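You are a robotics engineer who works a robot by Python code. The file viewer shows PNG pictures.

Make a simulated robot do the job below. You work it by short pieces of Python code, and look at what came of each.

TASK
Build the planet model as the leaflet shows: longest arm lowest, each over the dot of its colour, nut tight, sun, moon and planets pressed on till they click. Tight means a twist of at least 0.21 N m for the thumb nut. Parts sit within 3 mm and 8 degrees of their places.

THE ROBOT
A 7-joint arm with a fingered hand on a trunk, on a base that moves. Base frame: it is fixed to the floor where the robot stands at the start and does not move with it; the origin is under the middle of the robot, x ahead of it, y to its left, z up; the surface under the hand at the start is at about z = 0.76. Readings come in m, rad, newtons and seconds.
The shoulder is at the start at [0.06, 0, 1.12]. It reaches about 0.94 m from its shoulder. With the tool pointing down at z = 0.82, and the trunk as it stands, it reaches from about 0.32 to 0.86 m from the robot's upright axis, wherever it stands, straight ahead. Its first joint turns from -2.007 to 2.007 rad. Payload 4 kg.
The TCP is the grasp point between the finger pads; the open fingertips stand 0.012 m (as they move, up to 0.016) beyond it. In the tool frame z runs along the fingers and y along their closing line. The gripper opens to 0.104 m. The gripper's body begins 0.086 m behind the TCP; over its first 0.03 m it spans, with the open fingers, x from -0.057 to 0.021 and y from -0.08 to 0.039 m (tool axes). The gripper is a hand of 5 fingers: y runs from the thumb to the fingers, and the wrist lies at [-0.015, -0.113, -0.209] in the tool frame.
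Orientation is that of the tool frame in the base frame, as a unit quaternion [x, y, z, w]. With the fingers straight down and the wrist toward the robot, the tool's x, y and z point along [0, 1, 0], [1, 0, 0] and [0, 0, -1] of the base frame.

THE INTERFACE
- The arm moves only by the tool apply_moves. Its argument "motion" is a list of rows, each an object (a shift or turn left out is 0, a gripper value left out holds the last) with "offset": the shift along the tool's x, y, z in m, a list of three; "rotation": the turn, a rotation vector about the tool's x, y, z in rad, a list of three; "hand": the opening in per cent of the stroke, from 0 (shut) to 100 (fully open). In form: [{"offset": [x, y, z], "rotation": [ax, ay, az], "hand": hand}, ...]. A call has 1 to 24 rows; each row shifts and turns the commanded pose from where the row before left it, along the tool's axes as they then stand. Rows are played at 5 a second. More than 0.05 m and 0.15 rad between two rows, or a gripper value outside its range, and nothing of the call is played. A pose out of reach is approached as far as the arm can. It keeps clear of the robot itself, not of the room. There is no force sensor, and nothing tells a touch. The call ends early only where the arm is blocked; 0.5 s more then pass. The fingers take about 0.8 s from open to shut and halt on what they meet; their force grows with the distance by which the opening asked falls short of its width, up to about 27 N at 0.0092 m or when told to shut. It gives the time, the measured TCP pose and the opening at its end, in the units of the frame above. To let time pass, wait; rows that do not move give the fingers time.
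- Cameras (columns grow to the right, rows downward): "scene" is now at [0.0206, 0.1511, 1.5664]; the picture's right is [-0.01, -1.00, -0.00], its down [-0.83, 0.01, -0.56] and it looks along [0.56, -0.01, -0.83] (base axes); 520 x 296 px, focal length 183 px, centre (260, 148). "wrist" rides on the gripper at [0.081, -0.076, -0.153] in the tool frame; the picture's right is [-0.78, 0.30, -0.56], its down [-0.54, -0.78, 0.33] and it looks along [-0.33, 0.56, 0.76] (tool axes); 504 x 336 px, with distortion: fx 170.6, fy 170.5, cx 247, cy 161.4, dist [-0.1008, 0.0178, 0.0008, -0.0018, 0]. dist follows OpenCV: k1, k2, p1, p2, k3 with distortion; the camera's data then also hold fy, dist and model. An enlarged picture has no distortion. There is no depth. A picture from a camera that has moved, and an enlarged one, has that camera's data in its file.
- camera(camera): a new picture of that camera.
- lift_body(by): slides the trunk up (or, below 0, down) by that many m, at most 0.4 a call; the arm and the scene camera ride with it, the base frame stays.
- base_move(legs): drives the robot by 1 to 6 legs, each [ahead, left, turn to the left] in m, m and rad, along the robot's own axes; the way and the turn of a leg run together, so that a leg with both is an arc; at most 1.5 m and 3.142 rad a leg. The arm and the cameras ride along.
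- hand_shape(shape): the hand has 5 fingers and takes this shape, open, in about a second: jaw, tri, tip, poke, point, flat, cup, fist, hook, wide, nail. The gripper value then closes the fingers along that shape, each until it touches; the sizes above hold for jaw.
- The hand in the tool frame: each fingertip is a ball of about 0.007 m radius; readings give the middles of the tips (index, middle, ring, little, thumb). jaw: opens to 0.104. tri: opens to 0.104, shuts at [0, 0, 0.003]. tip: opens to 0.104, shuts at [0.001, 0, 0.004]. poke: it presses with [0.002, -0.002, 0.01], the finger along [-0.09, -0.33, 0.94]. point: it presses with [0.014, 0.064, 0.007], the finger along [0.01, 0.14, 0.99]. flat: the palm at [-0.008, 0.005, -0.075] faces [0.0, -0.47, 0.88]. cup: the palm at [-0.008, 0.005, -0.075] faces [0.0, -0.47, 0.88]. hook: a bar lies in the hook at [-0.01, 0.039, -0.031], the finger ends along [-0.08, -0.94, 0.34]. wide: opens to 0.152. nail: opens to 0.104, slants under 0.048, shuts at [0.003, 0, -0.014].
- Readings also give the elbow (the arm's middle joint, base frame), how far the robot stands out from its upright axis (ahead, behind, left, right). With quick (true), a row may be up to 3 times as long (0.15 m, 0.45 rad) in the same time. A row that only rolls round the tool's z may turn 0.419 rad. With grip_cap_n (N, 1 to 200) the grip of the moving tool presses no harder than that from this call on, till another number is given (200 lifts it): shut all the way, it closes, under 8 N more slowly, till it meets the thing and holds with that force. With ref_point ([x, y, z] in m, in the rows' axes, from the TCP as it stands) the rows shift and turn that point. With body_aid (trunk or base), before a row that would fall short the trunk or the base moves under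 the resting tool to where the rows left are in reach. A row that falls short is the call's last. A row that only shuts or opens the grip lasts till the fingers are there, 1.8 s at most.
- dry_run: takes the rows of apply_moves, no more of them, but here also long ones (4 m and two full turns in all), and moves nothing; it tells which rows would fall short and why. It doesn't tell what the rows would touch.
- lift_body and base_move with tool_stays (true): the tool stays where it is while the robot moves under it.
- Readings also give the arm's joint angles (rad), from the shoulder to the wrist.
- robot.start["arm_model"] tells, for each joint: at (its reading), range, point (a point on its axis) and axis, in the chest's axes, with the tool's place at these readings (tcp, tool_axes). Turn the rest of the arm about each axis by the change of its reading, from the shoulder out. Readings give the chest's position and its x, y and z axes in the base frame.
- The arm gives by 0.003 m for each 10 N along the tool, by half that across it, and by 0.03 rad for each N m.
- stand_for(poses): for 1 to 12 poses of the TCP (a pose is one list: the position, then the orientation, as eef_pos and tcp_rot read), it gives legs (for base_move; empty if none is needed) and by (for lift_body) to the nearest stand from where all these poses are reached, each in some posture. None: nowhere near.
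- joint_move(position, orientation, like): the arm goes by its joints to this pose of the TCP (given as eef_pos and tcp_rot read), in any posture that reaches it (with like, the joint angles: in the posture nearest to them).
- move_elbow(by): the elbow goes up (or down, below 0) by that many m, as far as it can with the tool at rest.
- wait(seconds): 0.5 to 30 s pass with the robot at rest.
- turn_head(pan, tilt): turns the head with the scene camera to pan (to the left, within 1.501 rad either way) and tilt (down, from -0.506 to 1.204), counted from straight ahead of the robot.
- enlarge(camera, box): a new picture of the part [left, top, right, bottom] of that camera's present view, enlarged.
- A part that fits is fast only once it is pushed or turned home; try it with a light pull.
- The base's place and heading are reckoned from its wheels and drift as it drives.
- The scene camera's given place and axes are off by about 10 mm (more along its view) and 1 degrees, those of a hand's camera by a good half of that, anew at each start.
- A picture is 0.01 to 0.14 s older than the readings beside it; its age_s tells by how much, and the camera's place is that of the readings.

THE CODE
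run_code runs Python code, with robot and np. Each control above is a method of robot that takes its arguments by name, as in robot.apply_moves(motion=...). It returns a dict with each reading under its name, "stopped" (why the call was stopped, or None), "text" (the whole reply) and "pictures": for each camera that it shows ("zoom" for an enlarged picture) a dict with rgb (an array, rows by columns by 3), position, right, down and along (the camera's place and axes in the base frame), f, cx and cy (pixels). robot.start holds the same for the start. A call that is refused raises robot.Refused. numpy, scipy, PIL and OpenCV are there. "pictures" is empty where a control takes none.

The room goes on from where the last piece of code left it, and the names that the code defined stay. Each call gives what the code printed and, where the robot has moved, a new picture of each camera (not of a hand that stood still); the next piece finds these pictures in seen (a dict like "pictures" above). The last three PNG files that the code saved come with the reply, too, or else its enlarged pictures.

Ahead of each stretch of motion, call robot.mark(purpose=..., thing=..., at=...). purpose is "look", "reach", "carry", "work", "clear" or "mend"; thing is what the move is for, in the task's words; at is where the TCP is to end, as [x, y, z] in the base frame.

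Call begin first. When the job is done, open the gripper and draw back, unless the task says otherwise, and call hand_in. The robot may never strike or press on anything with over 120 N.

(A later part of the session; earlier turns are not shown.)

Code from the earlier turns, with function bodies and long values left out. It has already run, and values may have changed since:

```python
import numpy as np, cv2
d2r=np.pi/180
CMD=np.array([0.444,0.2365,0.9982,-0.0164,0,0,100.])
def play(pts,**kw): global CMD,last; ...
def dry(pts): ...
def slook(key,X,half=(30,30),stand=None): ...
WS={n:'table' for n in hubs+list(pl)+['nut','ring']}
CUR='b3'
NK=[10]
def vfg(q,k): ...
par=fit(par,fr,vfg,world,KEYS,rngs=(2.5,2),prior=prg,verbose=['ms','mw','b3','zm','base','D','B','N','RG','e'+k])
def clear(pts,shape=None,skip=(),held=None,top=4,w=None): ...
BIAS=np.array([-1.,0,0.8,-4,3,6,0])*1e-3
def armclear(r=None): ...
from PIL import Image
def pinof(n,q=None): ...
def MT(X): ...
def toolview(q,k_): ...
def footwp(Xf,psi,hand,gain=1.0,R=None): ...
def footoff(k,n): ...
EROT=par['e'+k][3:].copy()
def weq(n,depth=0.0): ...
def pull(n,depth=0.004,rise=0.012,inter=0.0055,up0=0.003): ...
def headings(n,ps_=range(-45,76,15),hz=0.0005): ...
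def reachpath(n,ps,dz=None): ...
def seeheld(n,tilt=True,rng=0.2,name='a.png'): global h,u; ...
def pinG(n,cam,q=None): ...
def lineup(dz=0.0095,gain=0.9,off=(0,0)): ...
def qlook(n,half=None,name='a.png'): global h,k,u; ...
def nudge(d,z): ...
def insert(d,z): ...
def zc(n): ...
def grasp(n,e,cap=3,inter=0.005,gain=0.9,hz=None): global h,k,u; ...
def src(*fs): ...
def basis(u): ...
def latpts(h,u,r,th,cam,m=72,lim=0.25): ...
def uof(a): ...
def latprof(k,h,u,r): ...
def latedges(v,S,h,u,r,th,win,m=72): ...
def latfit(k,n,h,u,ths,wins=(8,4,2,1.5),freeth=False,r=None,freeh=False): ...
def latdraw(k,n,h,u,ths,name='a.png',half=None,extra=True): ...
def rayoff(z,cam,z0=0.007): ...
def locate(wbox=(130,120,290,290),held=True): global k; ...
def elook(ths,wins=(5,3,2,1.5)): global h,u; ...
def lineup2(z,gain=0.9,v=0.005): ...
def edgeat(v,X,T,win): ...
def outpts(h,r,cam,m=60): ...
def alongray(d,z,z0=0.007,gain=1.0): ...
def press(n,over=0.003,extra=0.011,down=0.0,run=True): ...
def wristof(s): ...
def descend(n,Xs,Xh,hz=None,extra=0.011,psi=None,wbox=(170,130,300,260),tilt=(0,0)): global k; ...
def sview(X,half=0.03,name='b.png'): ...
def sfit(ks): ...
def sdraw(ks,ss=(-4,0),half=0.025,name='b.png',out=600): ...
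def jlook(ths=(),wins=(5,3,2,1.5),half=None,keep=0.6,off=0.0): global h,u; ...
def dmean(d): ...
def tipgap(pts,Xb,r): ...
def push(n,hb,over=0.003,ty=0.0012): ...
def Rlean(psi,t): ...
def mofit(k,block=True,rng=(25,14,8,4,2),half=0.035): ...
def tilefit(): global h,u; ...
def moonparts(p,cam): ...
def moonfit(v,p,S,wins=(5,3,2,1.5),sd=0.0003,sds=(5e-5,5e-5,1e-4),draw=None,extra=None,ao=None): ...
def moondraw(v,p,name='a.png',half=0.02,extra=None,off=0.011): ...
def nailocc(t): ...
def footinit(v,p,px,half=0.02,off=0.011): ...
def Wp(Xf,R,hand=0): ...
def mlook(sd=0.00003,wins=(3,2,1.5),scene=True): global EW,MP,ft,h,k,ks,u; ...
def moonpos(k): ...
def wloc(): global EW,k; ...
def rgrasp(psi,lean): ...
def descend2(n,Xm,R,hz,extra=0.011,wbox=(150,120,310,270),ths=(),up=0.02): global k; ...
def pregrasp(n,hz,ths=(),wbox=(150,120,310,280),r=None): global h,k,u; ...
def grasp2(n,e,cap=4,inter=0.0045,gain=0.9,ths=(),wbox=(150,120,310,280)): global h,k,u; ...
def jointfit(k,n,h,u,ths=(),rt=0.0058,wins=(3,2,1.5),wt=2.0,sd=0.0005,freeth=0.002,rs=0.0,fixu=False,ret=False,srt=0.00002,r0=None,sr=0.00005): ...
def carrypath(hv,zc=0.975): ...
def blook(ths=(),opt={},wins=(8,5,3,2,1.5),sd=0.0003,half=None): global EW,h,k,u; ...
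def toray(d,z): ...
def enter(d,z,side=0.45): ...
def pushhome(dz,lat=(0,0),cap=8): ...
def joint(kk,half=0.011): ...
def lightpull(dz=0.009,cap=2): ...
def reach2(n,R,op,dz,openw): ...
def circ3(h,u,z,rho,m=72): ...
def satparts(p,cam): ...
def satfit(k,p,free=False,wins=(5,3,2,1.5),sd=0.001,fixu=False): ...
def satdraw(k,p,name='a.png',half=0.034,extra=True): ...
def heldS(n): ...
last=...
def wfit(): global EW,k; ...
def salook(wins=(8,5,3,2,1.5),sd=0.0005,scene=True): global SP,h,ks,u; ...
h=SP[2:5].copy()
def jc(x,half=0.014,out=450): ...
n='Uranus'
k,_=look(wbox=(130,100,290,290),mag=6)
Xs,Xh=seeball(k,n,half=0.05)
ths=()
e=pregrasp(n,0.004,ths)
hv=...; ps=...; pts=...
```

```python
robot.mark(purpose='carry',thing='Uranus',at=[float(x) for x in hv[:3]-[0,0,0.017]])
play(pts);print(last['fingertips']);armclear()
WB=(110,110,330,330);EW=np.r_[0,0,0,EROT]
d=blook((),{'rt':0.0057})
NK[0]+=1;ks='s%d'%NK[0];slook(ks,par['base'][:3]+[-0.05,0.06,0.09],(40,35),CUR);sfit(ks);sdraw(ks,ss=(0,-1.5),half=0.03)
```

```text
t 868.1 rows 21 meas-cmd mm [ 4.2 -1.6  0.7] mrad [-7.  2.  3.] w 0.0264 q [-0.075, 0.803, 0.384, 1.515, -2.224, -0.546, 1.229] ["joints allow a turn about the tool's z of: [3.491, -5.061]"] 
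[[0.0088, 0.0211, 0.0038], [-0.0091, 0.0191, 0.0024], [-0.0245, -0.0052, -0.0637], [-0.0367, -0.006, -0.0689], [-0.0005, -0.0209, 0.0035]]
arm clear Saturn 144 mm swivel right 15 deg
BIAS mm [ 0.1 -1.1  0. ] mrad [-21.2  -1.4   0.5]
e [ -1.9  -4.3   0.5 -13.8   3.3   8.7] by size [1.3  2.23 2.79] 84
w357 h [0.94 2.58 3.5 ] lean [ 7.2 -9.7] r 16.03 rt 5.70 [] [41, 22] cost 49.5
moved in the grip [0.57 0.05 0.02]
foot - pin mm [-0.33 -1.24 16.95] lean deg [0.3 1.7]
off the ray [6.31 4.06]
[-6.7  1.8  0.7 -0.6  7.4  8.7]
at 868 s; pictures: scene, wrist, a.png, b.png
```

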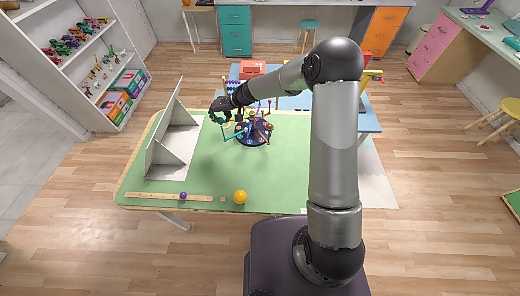

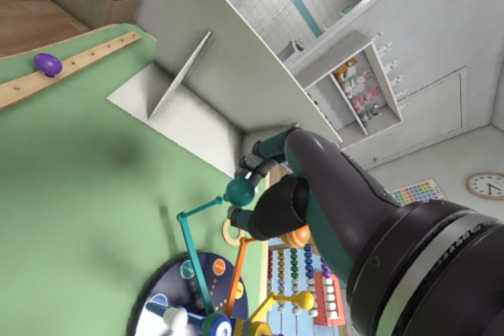

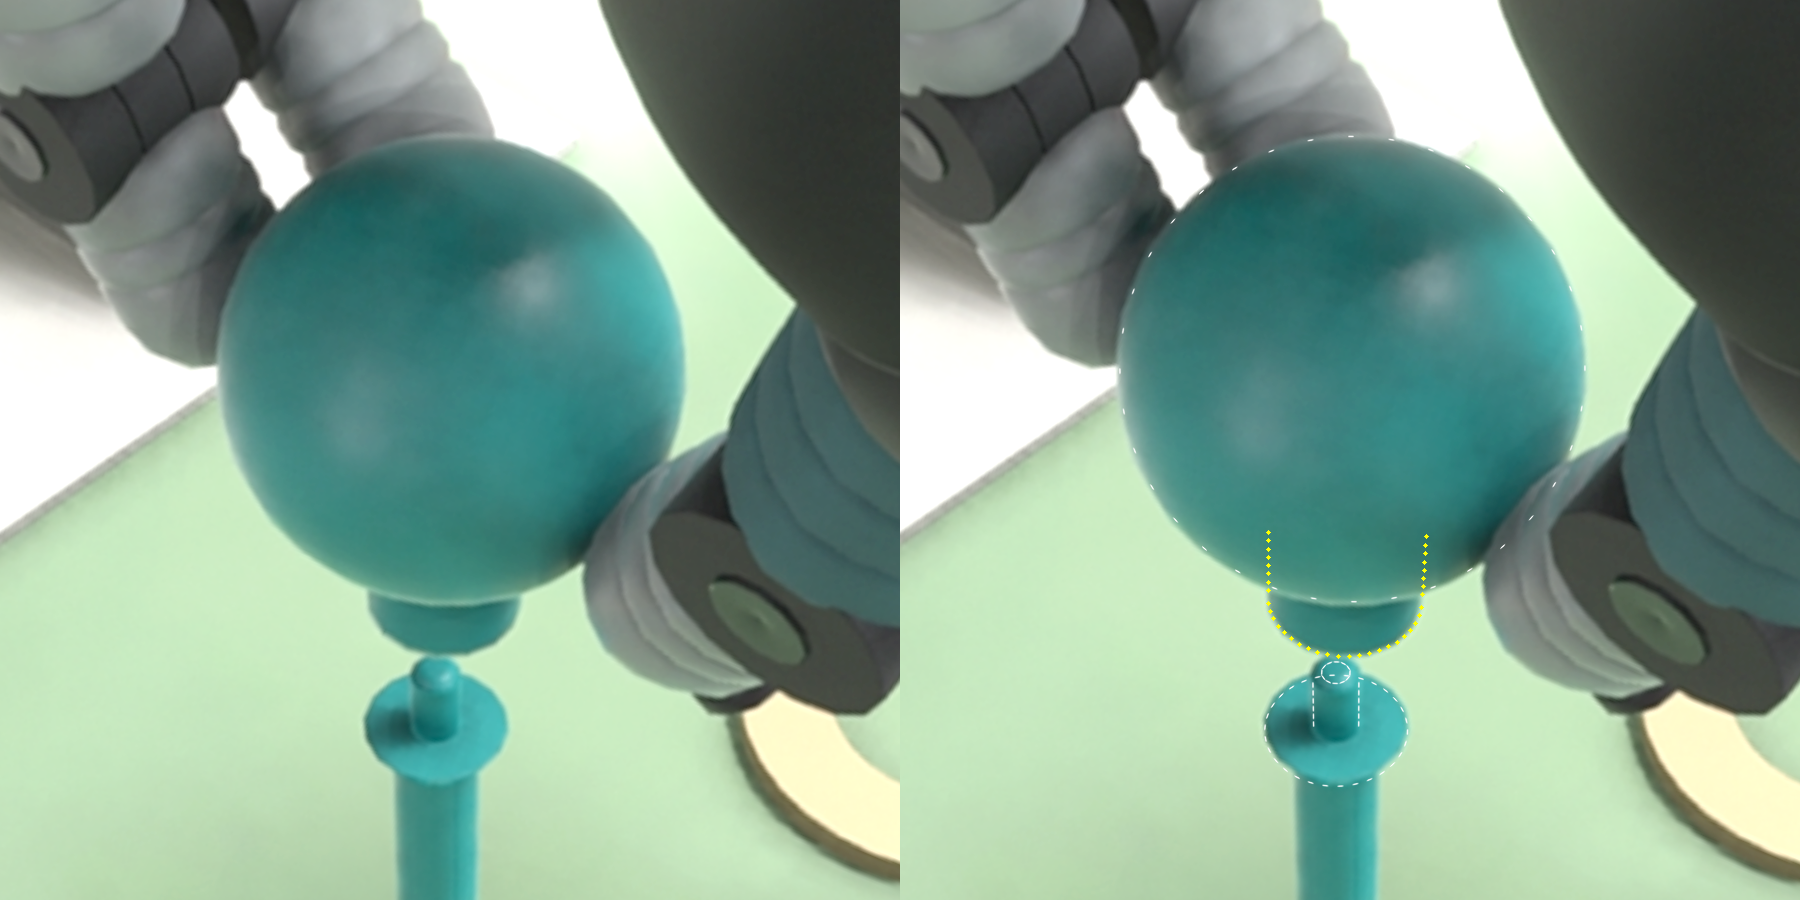

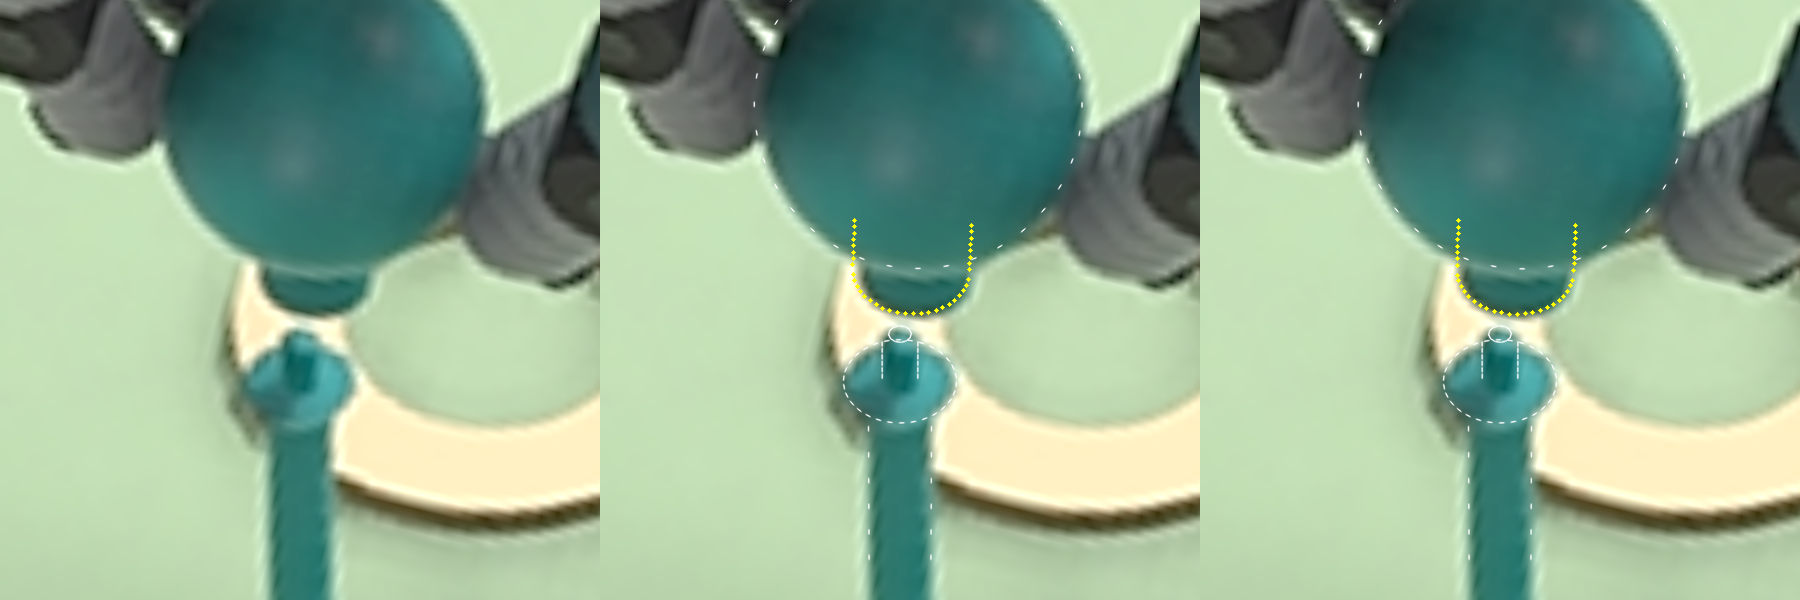

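```python
def deeper(s):
    global h
    a=h-toolview(par,k)['position'];h=h+a/np.linalg.norm(a)*s*1e-3
deeper(-1.4);d=footoff(k,n);cam=vfg(par,k)['position']
t=footwp(pinof(n)+np.r_[rayoff(0.009,cam),0.009],CMD[3]+BIAS[3],CMD[6],gain=1.0);print(np.round(t-CMD,4))
play(np.vstack([CMD,CMD+(t-CMD)*[0.7,0.7,0.45,.7,.7,.7,0],CMD+(t-CMD)*[0.95,0.95,0.85,1,1,1,0],t]))
d=blook((),{'rt':0.0057})
NK[0]+=1;ks='s%d'%NK[0];slook(ks,par['base'][:3]+[-0.05,0.06,0.09],(40,35),CUR);sfit(ks);sdraw(ks,ss=(0,-1.5),half=0.03)
```

```text
foot - pin mm [-1.13 -1.87 17.91] lean deg [0.3 1.7]
[-0.0001  0.0016 -0.0088  0.     -0.0305  0.0049  0.    ]
t 868.9 rows 3 meas-cmd mm [ 2.1 -1.6  1.2] mrad [-5.  2.  0.] w 0.0264 q [-0.108, 0.808, 0.356, 1.51, -2.243, -0.536, 1.255] ["joints allow a turn about the tool's z of: [3.491, -5.061]"] 
BIAS mm [-1.7 -0.5  1. ] mrad [-16.7  -0.1  -1.1]
e [ -2.3  -3.6  -0.  -10.8   3.   10.9] by size [1.29 2.26 2.8 ] 88
w359 h [1.46 2.1  2.42] lean [  7.7 -10.3] r 15.95 rt 5.69 [] [41, 18] cost 41.5
moved in the grip [-0.02  0.07  0.08]
foot - pin mm [-3.26 -0.56  9.93] lean deg [-0.4 -0.5]
off the ray [-1.22  0.94]
[-6.3  2.2  0.6 -0.1  6.9  8.6]
at 869 s; pictures: scene, wrist, a.png, b.png
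```

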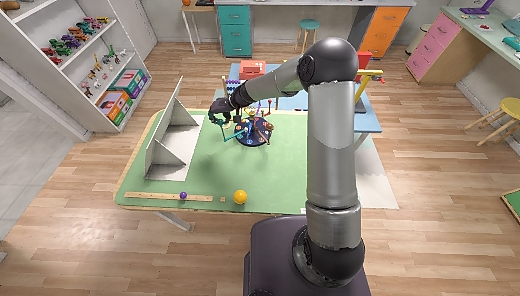

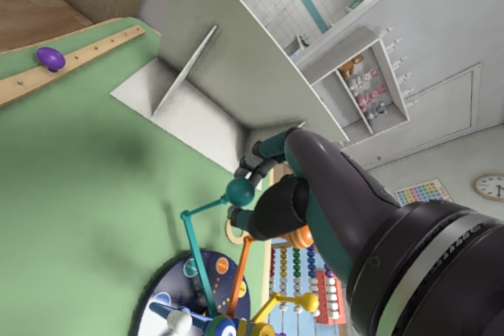

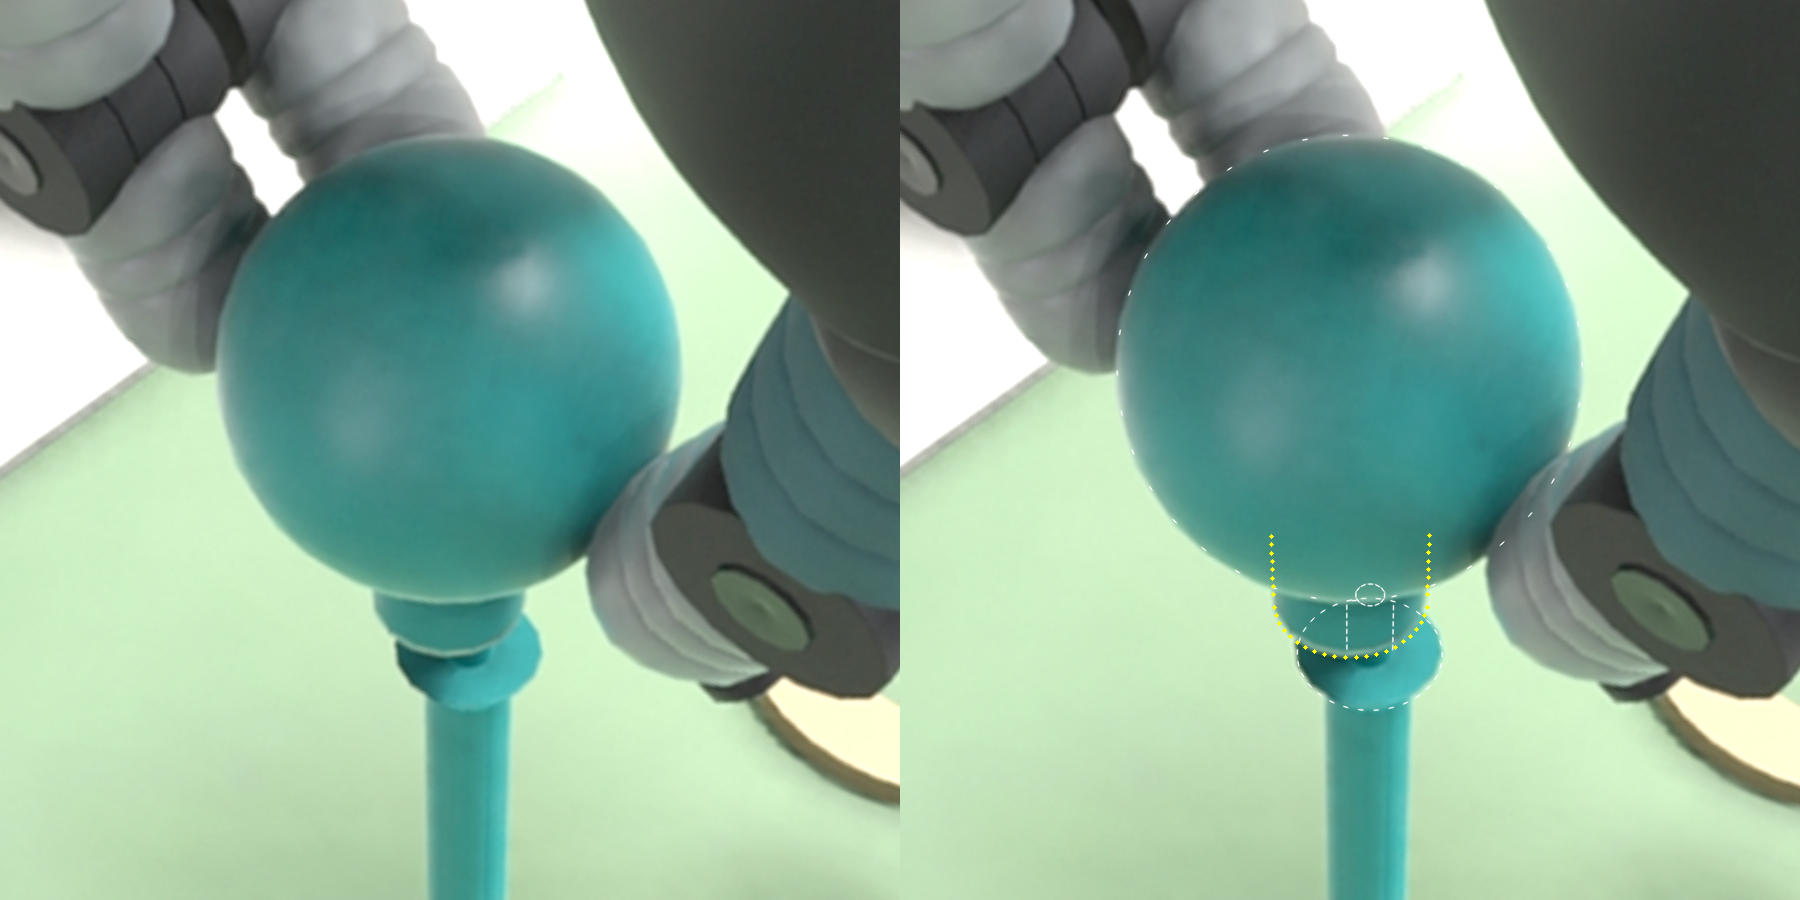

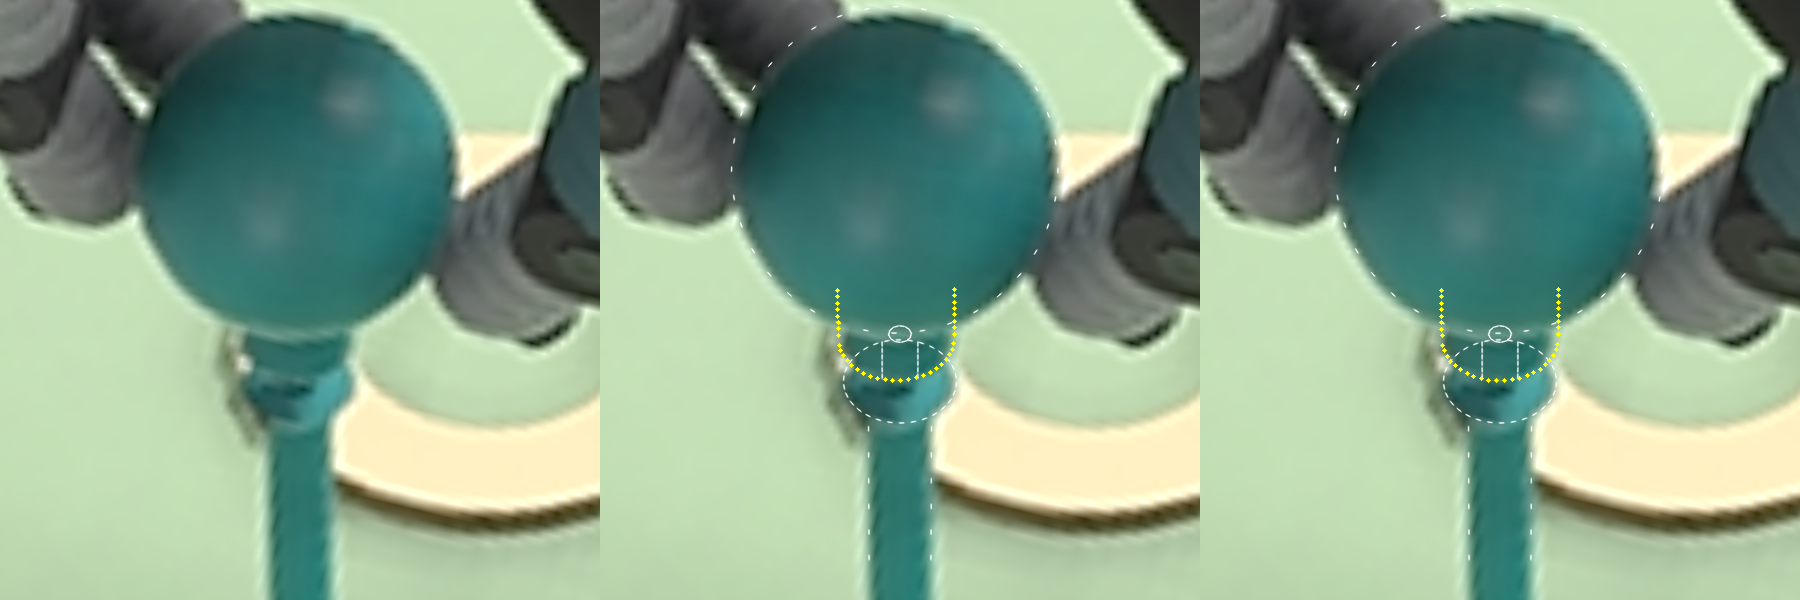

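```python
toray(d,0.008)
d=blook((),{'rt':0.0057})
NK[0]+=1;ks='s%d'%NK[0];slook(ks,par['base'][:3]+[-0.05,0.06,0.09],(40,35),CUR);sfit(ks);sdraw(ks,ss=(0,-1.5),half=0.03)
```

```text
t 869.8 rows 3 meas-cmd mm [ 0.8 -0.9 -0.3] mrad [-5.  0.  1.] w 0.0264 q [-0.11, 0.819, 0.351, 1.499, -2.244, -0.539, 1.253] ["joints allow a turn about the tool's z of: [3.491, -5.061]"] 
BIAS mm [-1.2 -0.6  0.8] mrad [-18.3   0.2  -1.3]
e [ -0.3  -4.6  -0.2 -11.9   3.1   9. ] by size [1.29 2.26 2.81] 87
w361 h [1.44 2.14 2.47] lean [  7.9 -10. ] r 15.96 rt 5.69 [] [41, 19] cost 42.0
moved in the grip [-0.03  0.04  0.05]
foot - pin mm [-0.26 -0.4   7.74] lean deg [-0.6 -0.1]
off the ray [ 0.24 -0.02]
[-6.3  2.2  0.6 -0.2  7.   8.6]
at 870 s; pictures: scene, wrist, a.png, b.png
```

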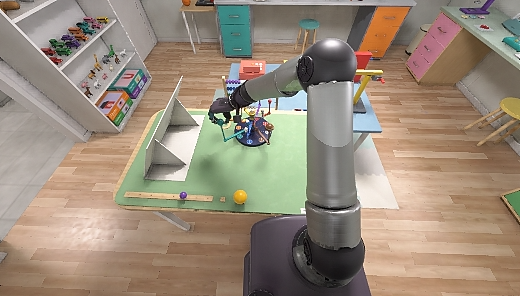

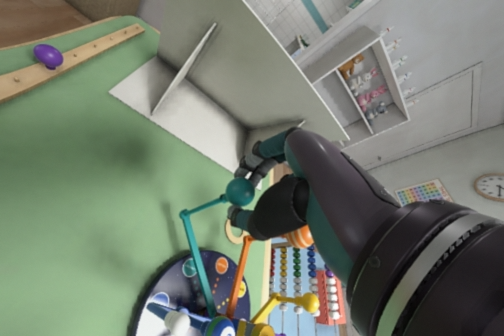

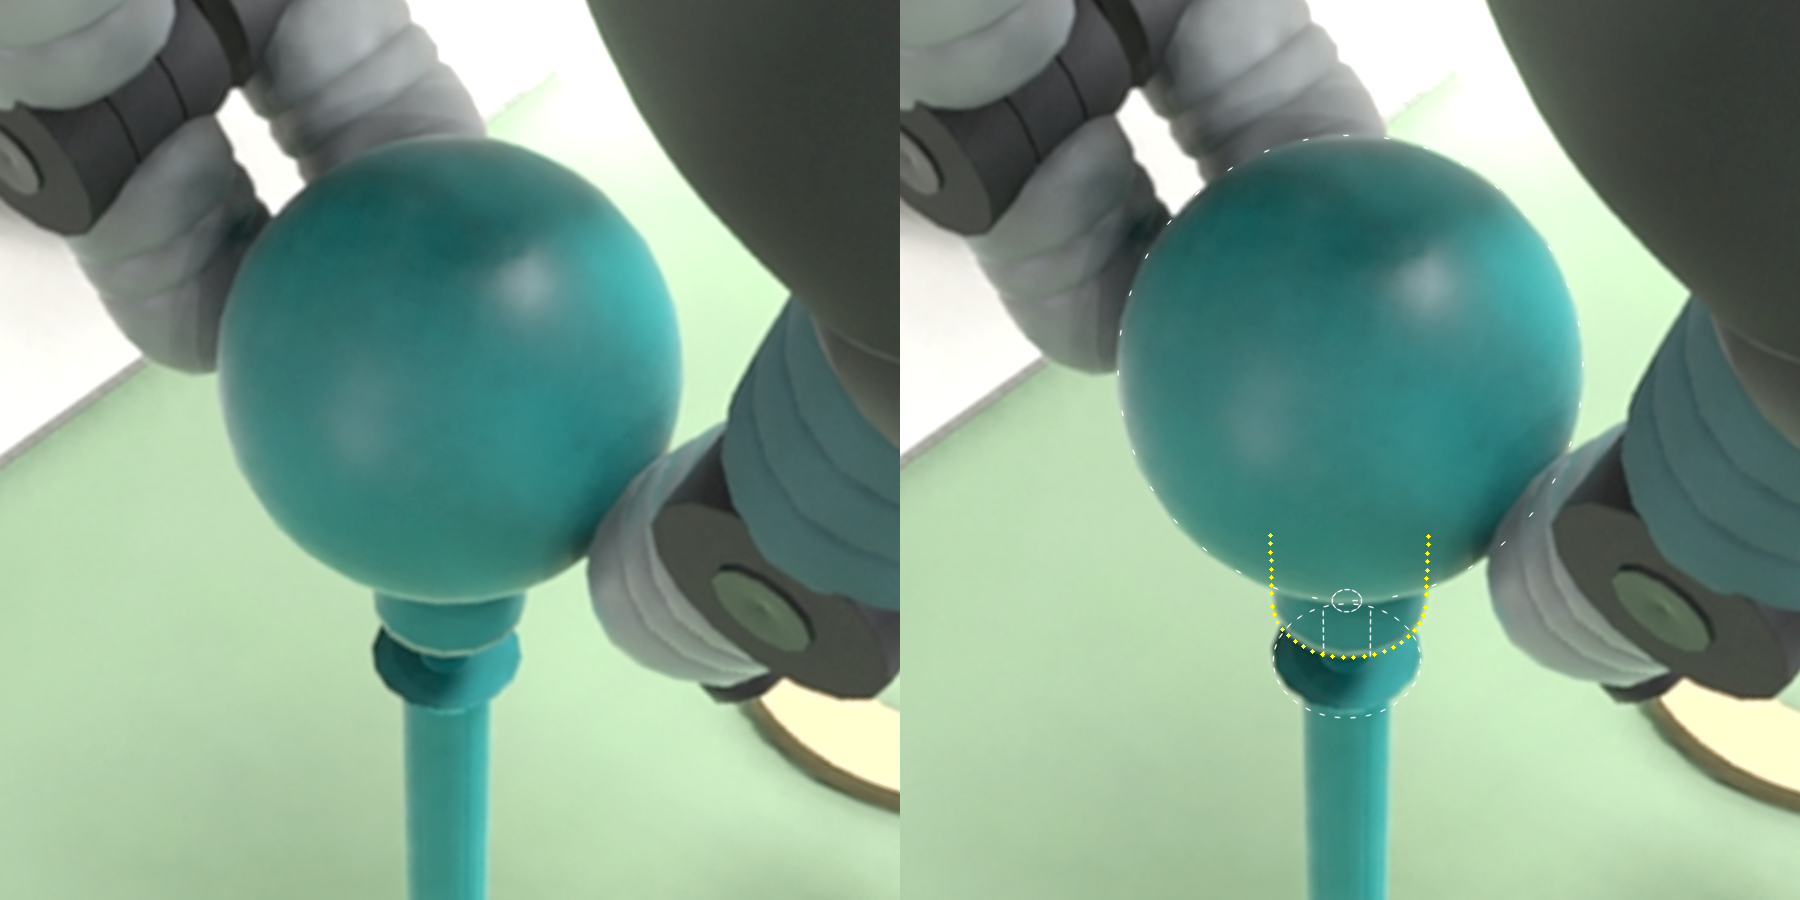

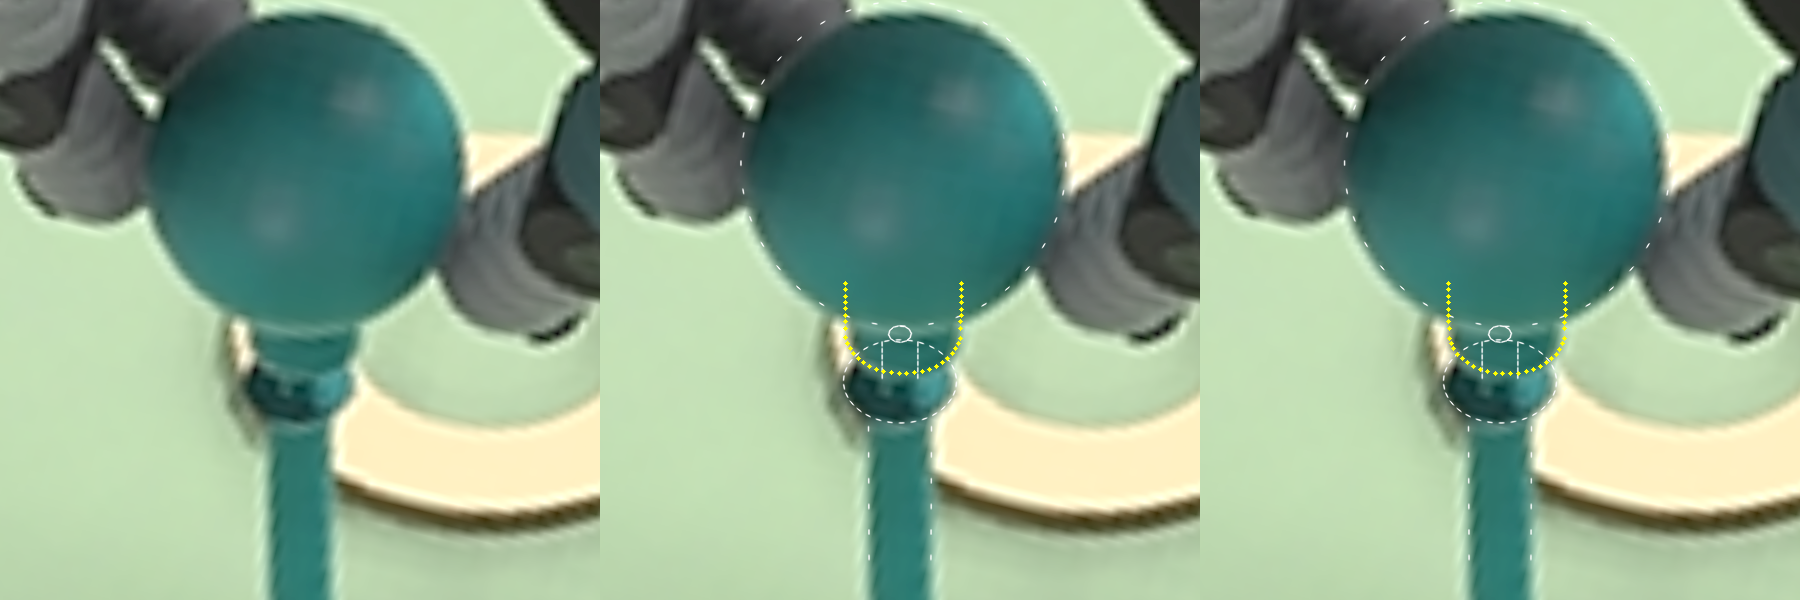

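```python
deeper(-0.5);d=footoff(k,n);enter(d,0.0052,side=0.25)
d=blook((),{'rt':0.0057})
```

```text
foot - pin mm [-0.55 -0.62  8.08] lean deg [-0.6 -0.1]
t 870.7 rows 3 meas-cmd mm [ 1.7 -1.6  0.3] mrad [-5.  0.  1.] w 0.0264 q [-0.112, 0.826, 0.353, 1.494, -2.243, -0.536, 1.25] ["joints allow a turn about the tool's z of: [3.491, -5.061]"] 
BIAS mm [-1.2 -0.6  1.6] mrad [-20.2   1.5  -1.3]
e [  0.6  -3.9   0.5 -11.4   6.2  12.4] by size [1.3  2.25 2.77] 86
w363 h [1.56 2.   2.18] lean [  7.8 -10.3] r 15.93 rt 5.69 [] [41, 20] cost 35.6
moved in the grip [-0.08  0.06  0.14]
foot - pin mm [0.44 0.19 5.91] lean deg [-0.6 -0.3]
off the ray [-0.31 -0.38]
at 871 s; pictures: scene, wrist, a.png
```

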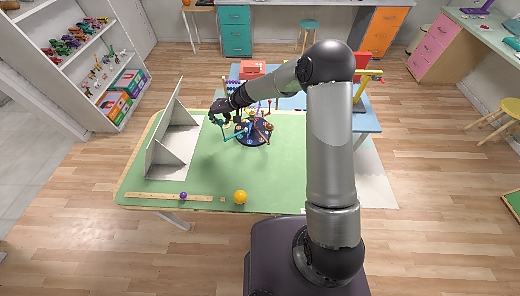

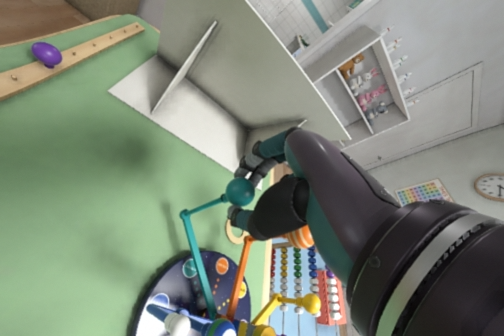

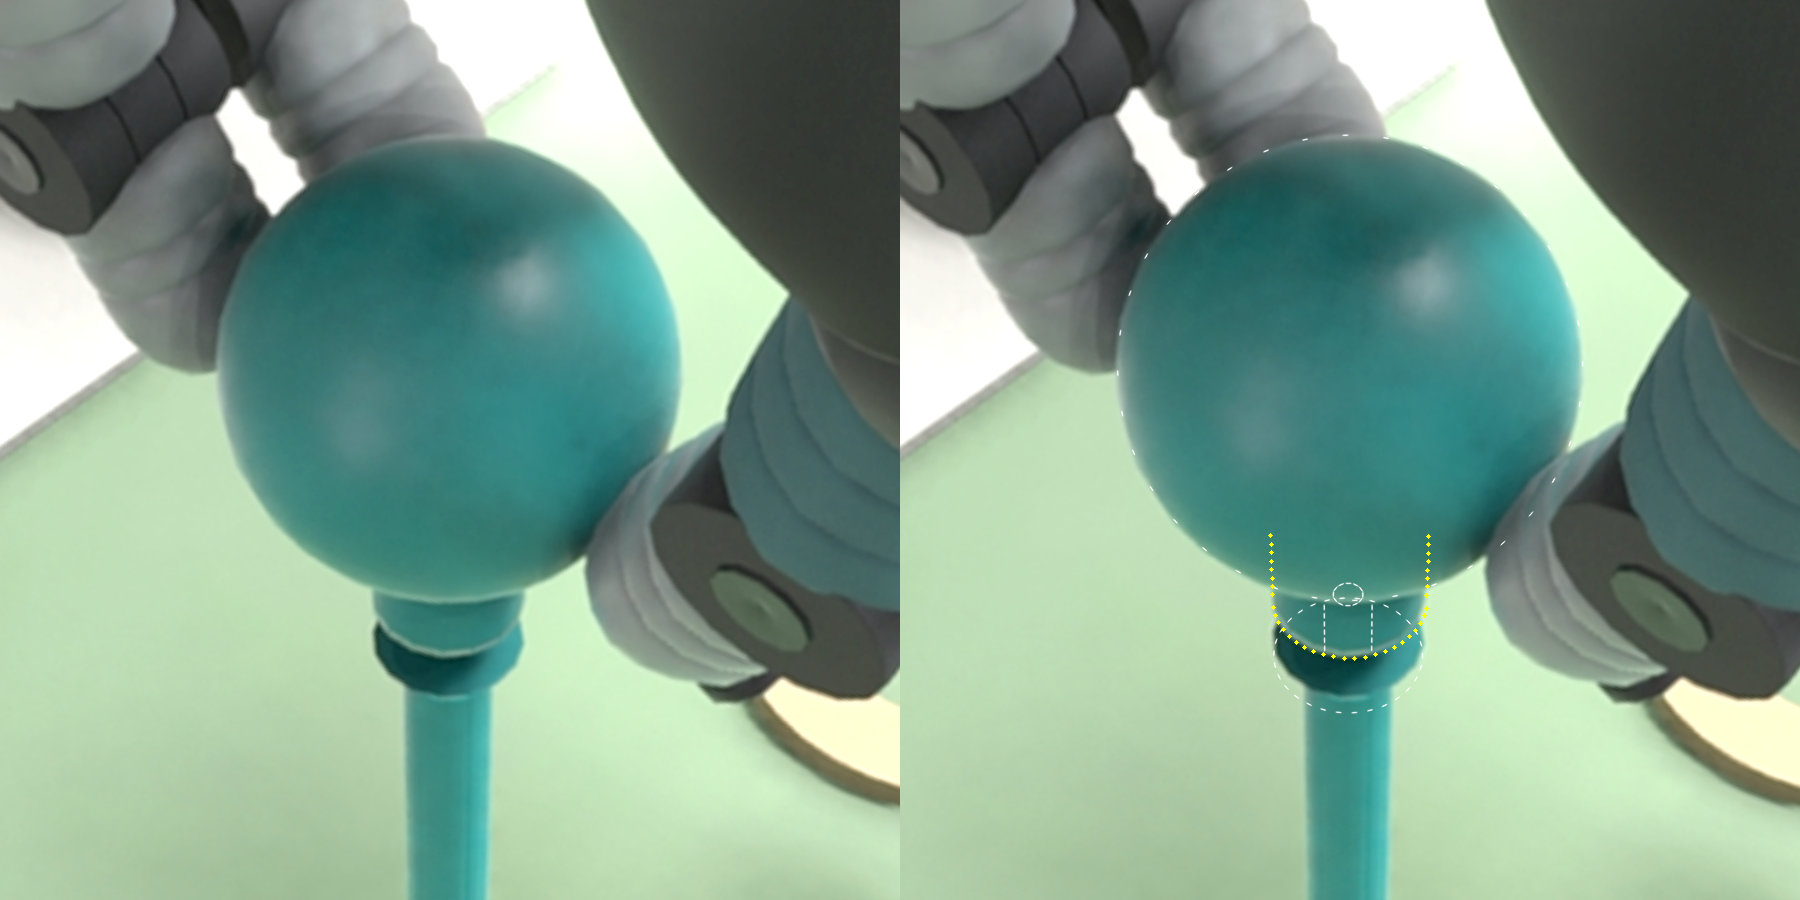

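```python
robot.mark(purpose='work',thing='Uranus',at=[float(x) for x in CMD[:3]-[0,0,0.0045]])
pushhome(0.0043+0.0048,(0,0),cap=8);print(last['fingertips'])
EW=np.array([-1.3,-4.1,0,-11.4,3,10])*1e-3
d=blook((),{'rt':0.0057})
Image.fromarray(np.hstack([joint('w363'),joint(k)])).save('b.png')
```

```text
t 872.0 rows 4 meas-cmd mm [ 1.7 -2.   2.1] mrad [-7.  2. -2.] w 0.0269 q [-0.094, 0.845, 0.377, 1.496, -2.253, -0.517, 1.241] ["joints allow a turn about the tool's z of: [3.491, -5.061]"] 
[[0.0085, 0.0204, 0.0046], [-0.0091, 0.0191, 0.0024], [-0.0252, -0.0051, -0.0651], [-0.0373, -0.0058, -0.0702], [0.0005, -0.0198, 0.0026]]
BIAS mm [-1.4 -0.5  3. ] mrad [-19.9   1.7  -0.8]
e [  0.2  -4.5  -0.4 -11.2   3.9  11. ] by size [ 1.15  2.61 -0.16] 84
w364 h [ 1.15  2.62 -0.22] lean [  7.3 -10. ] r 15.97 rt 5.71 [] [43, 24] cost 39.9
moved in the grip [-0.4   0.61 -2.4 ]
foot - pin mm [0.64 0.55 0.66] lean deg [-0.  -0.1]
off the ray [-3.99 -2.93]
at 872 s; pictures: scene, wrist, a.png, b.png
```

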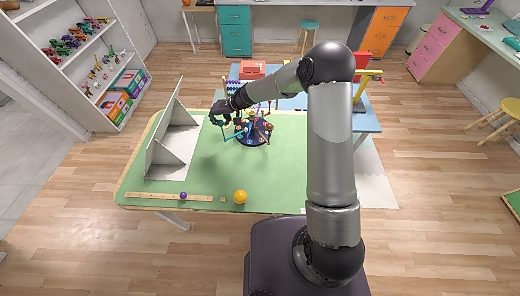

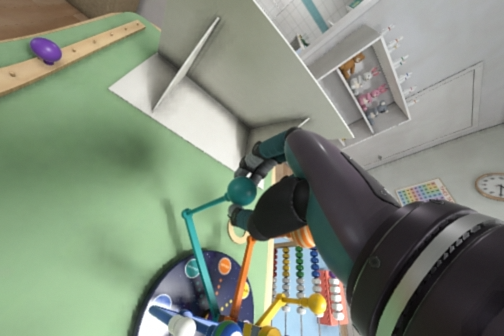

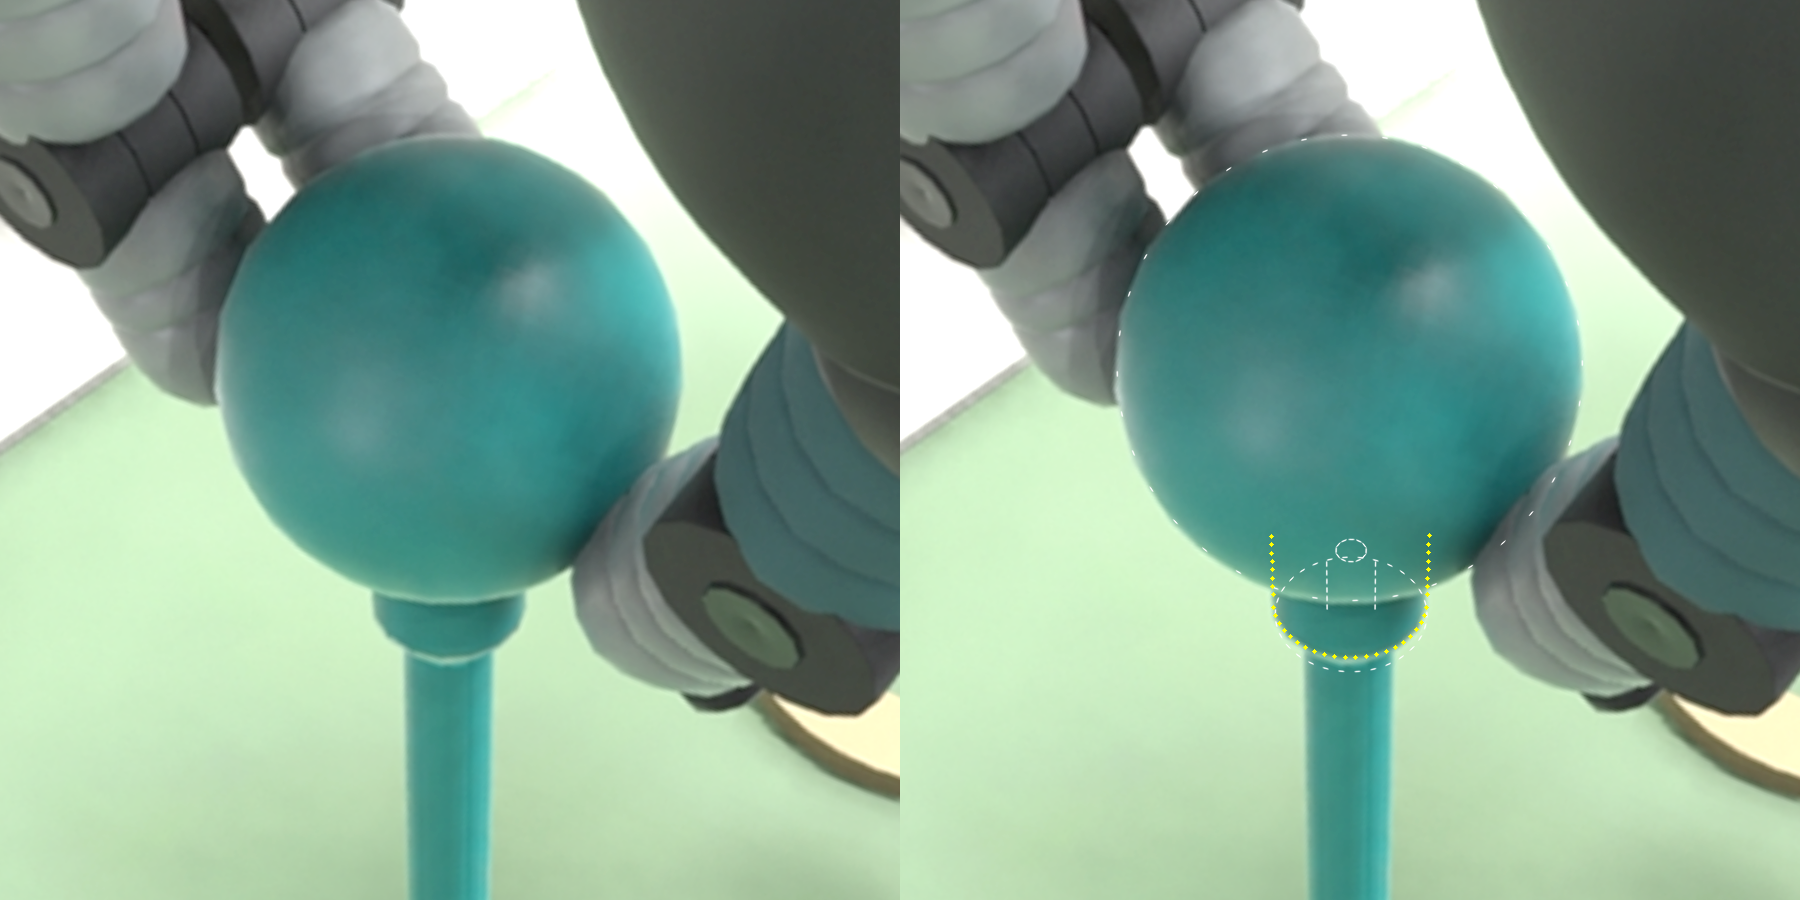

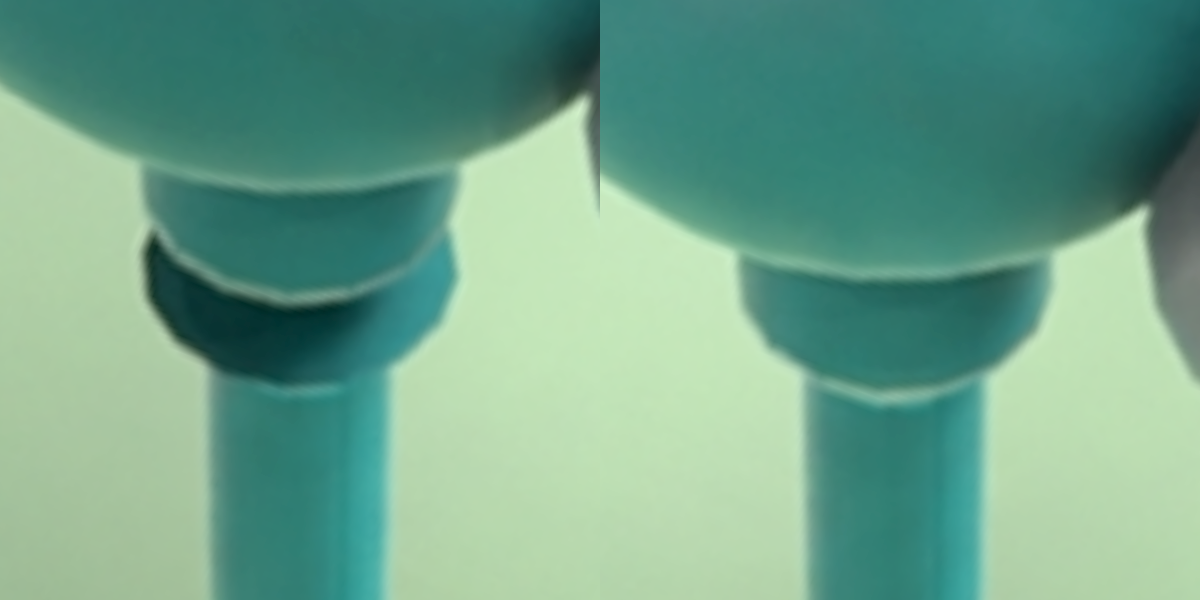

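```python
lightpull(0.0075,cap=1.5);print(last['fingertips'])
k0=k;d=blook((),{'rt':0.0057})
Image.fromarray(np.hstack([joint(k0),joint(k)])).save('b.png')
```

```text
t 873.5 rows 4 meas-cmd mm [ 1.  -0.1 -0.4] mrad [-7.  2. -2.] w 0.0265 q [-0.101, 0.833, 0.37, 1.497, -2.255, -0.524, 1.251] ["joints allow a turn about the tool's z of: [3.491, -5.061]"] 
[[0.0085, 0.0204, 0.0046], [-0.0096, 0.0193, 0.0041], [-0.0251, -0.0068, -0.0592], [-0.0361, -0.0083, -0.0645], [-0.0003, -0.0231, 0.0037]]
BIAS mm [-1.8  0.4  0.2] mrad [-18.9  -0.3  -1.8]
e [ -0.8  -5.1   0.1 -13.1   2.8  10.8] by size [1.07 1.03 4.75] 86
w365 h [1.27 0.82 4.29] lean [ 7.2 -9.6] r 15.94 rt 5.71 [] [44, 22] cost 46.2
moved in the grip [ 0.12 -1.79  4.51]
foot - pin mm [0.67 0.46 0.66] lean deg [0.2 0.1]
off the ray [-3.83 -2.87]
at 878 s; pictures: scene, wrist, a.png, b.png
```

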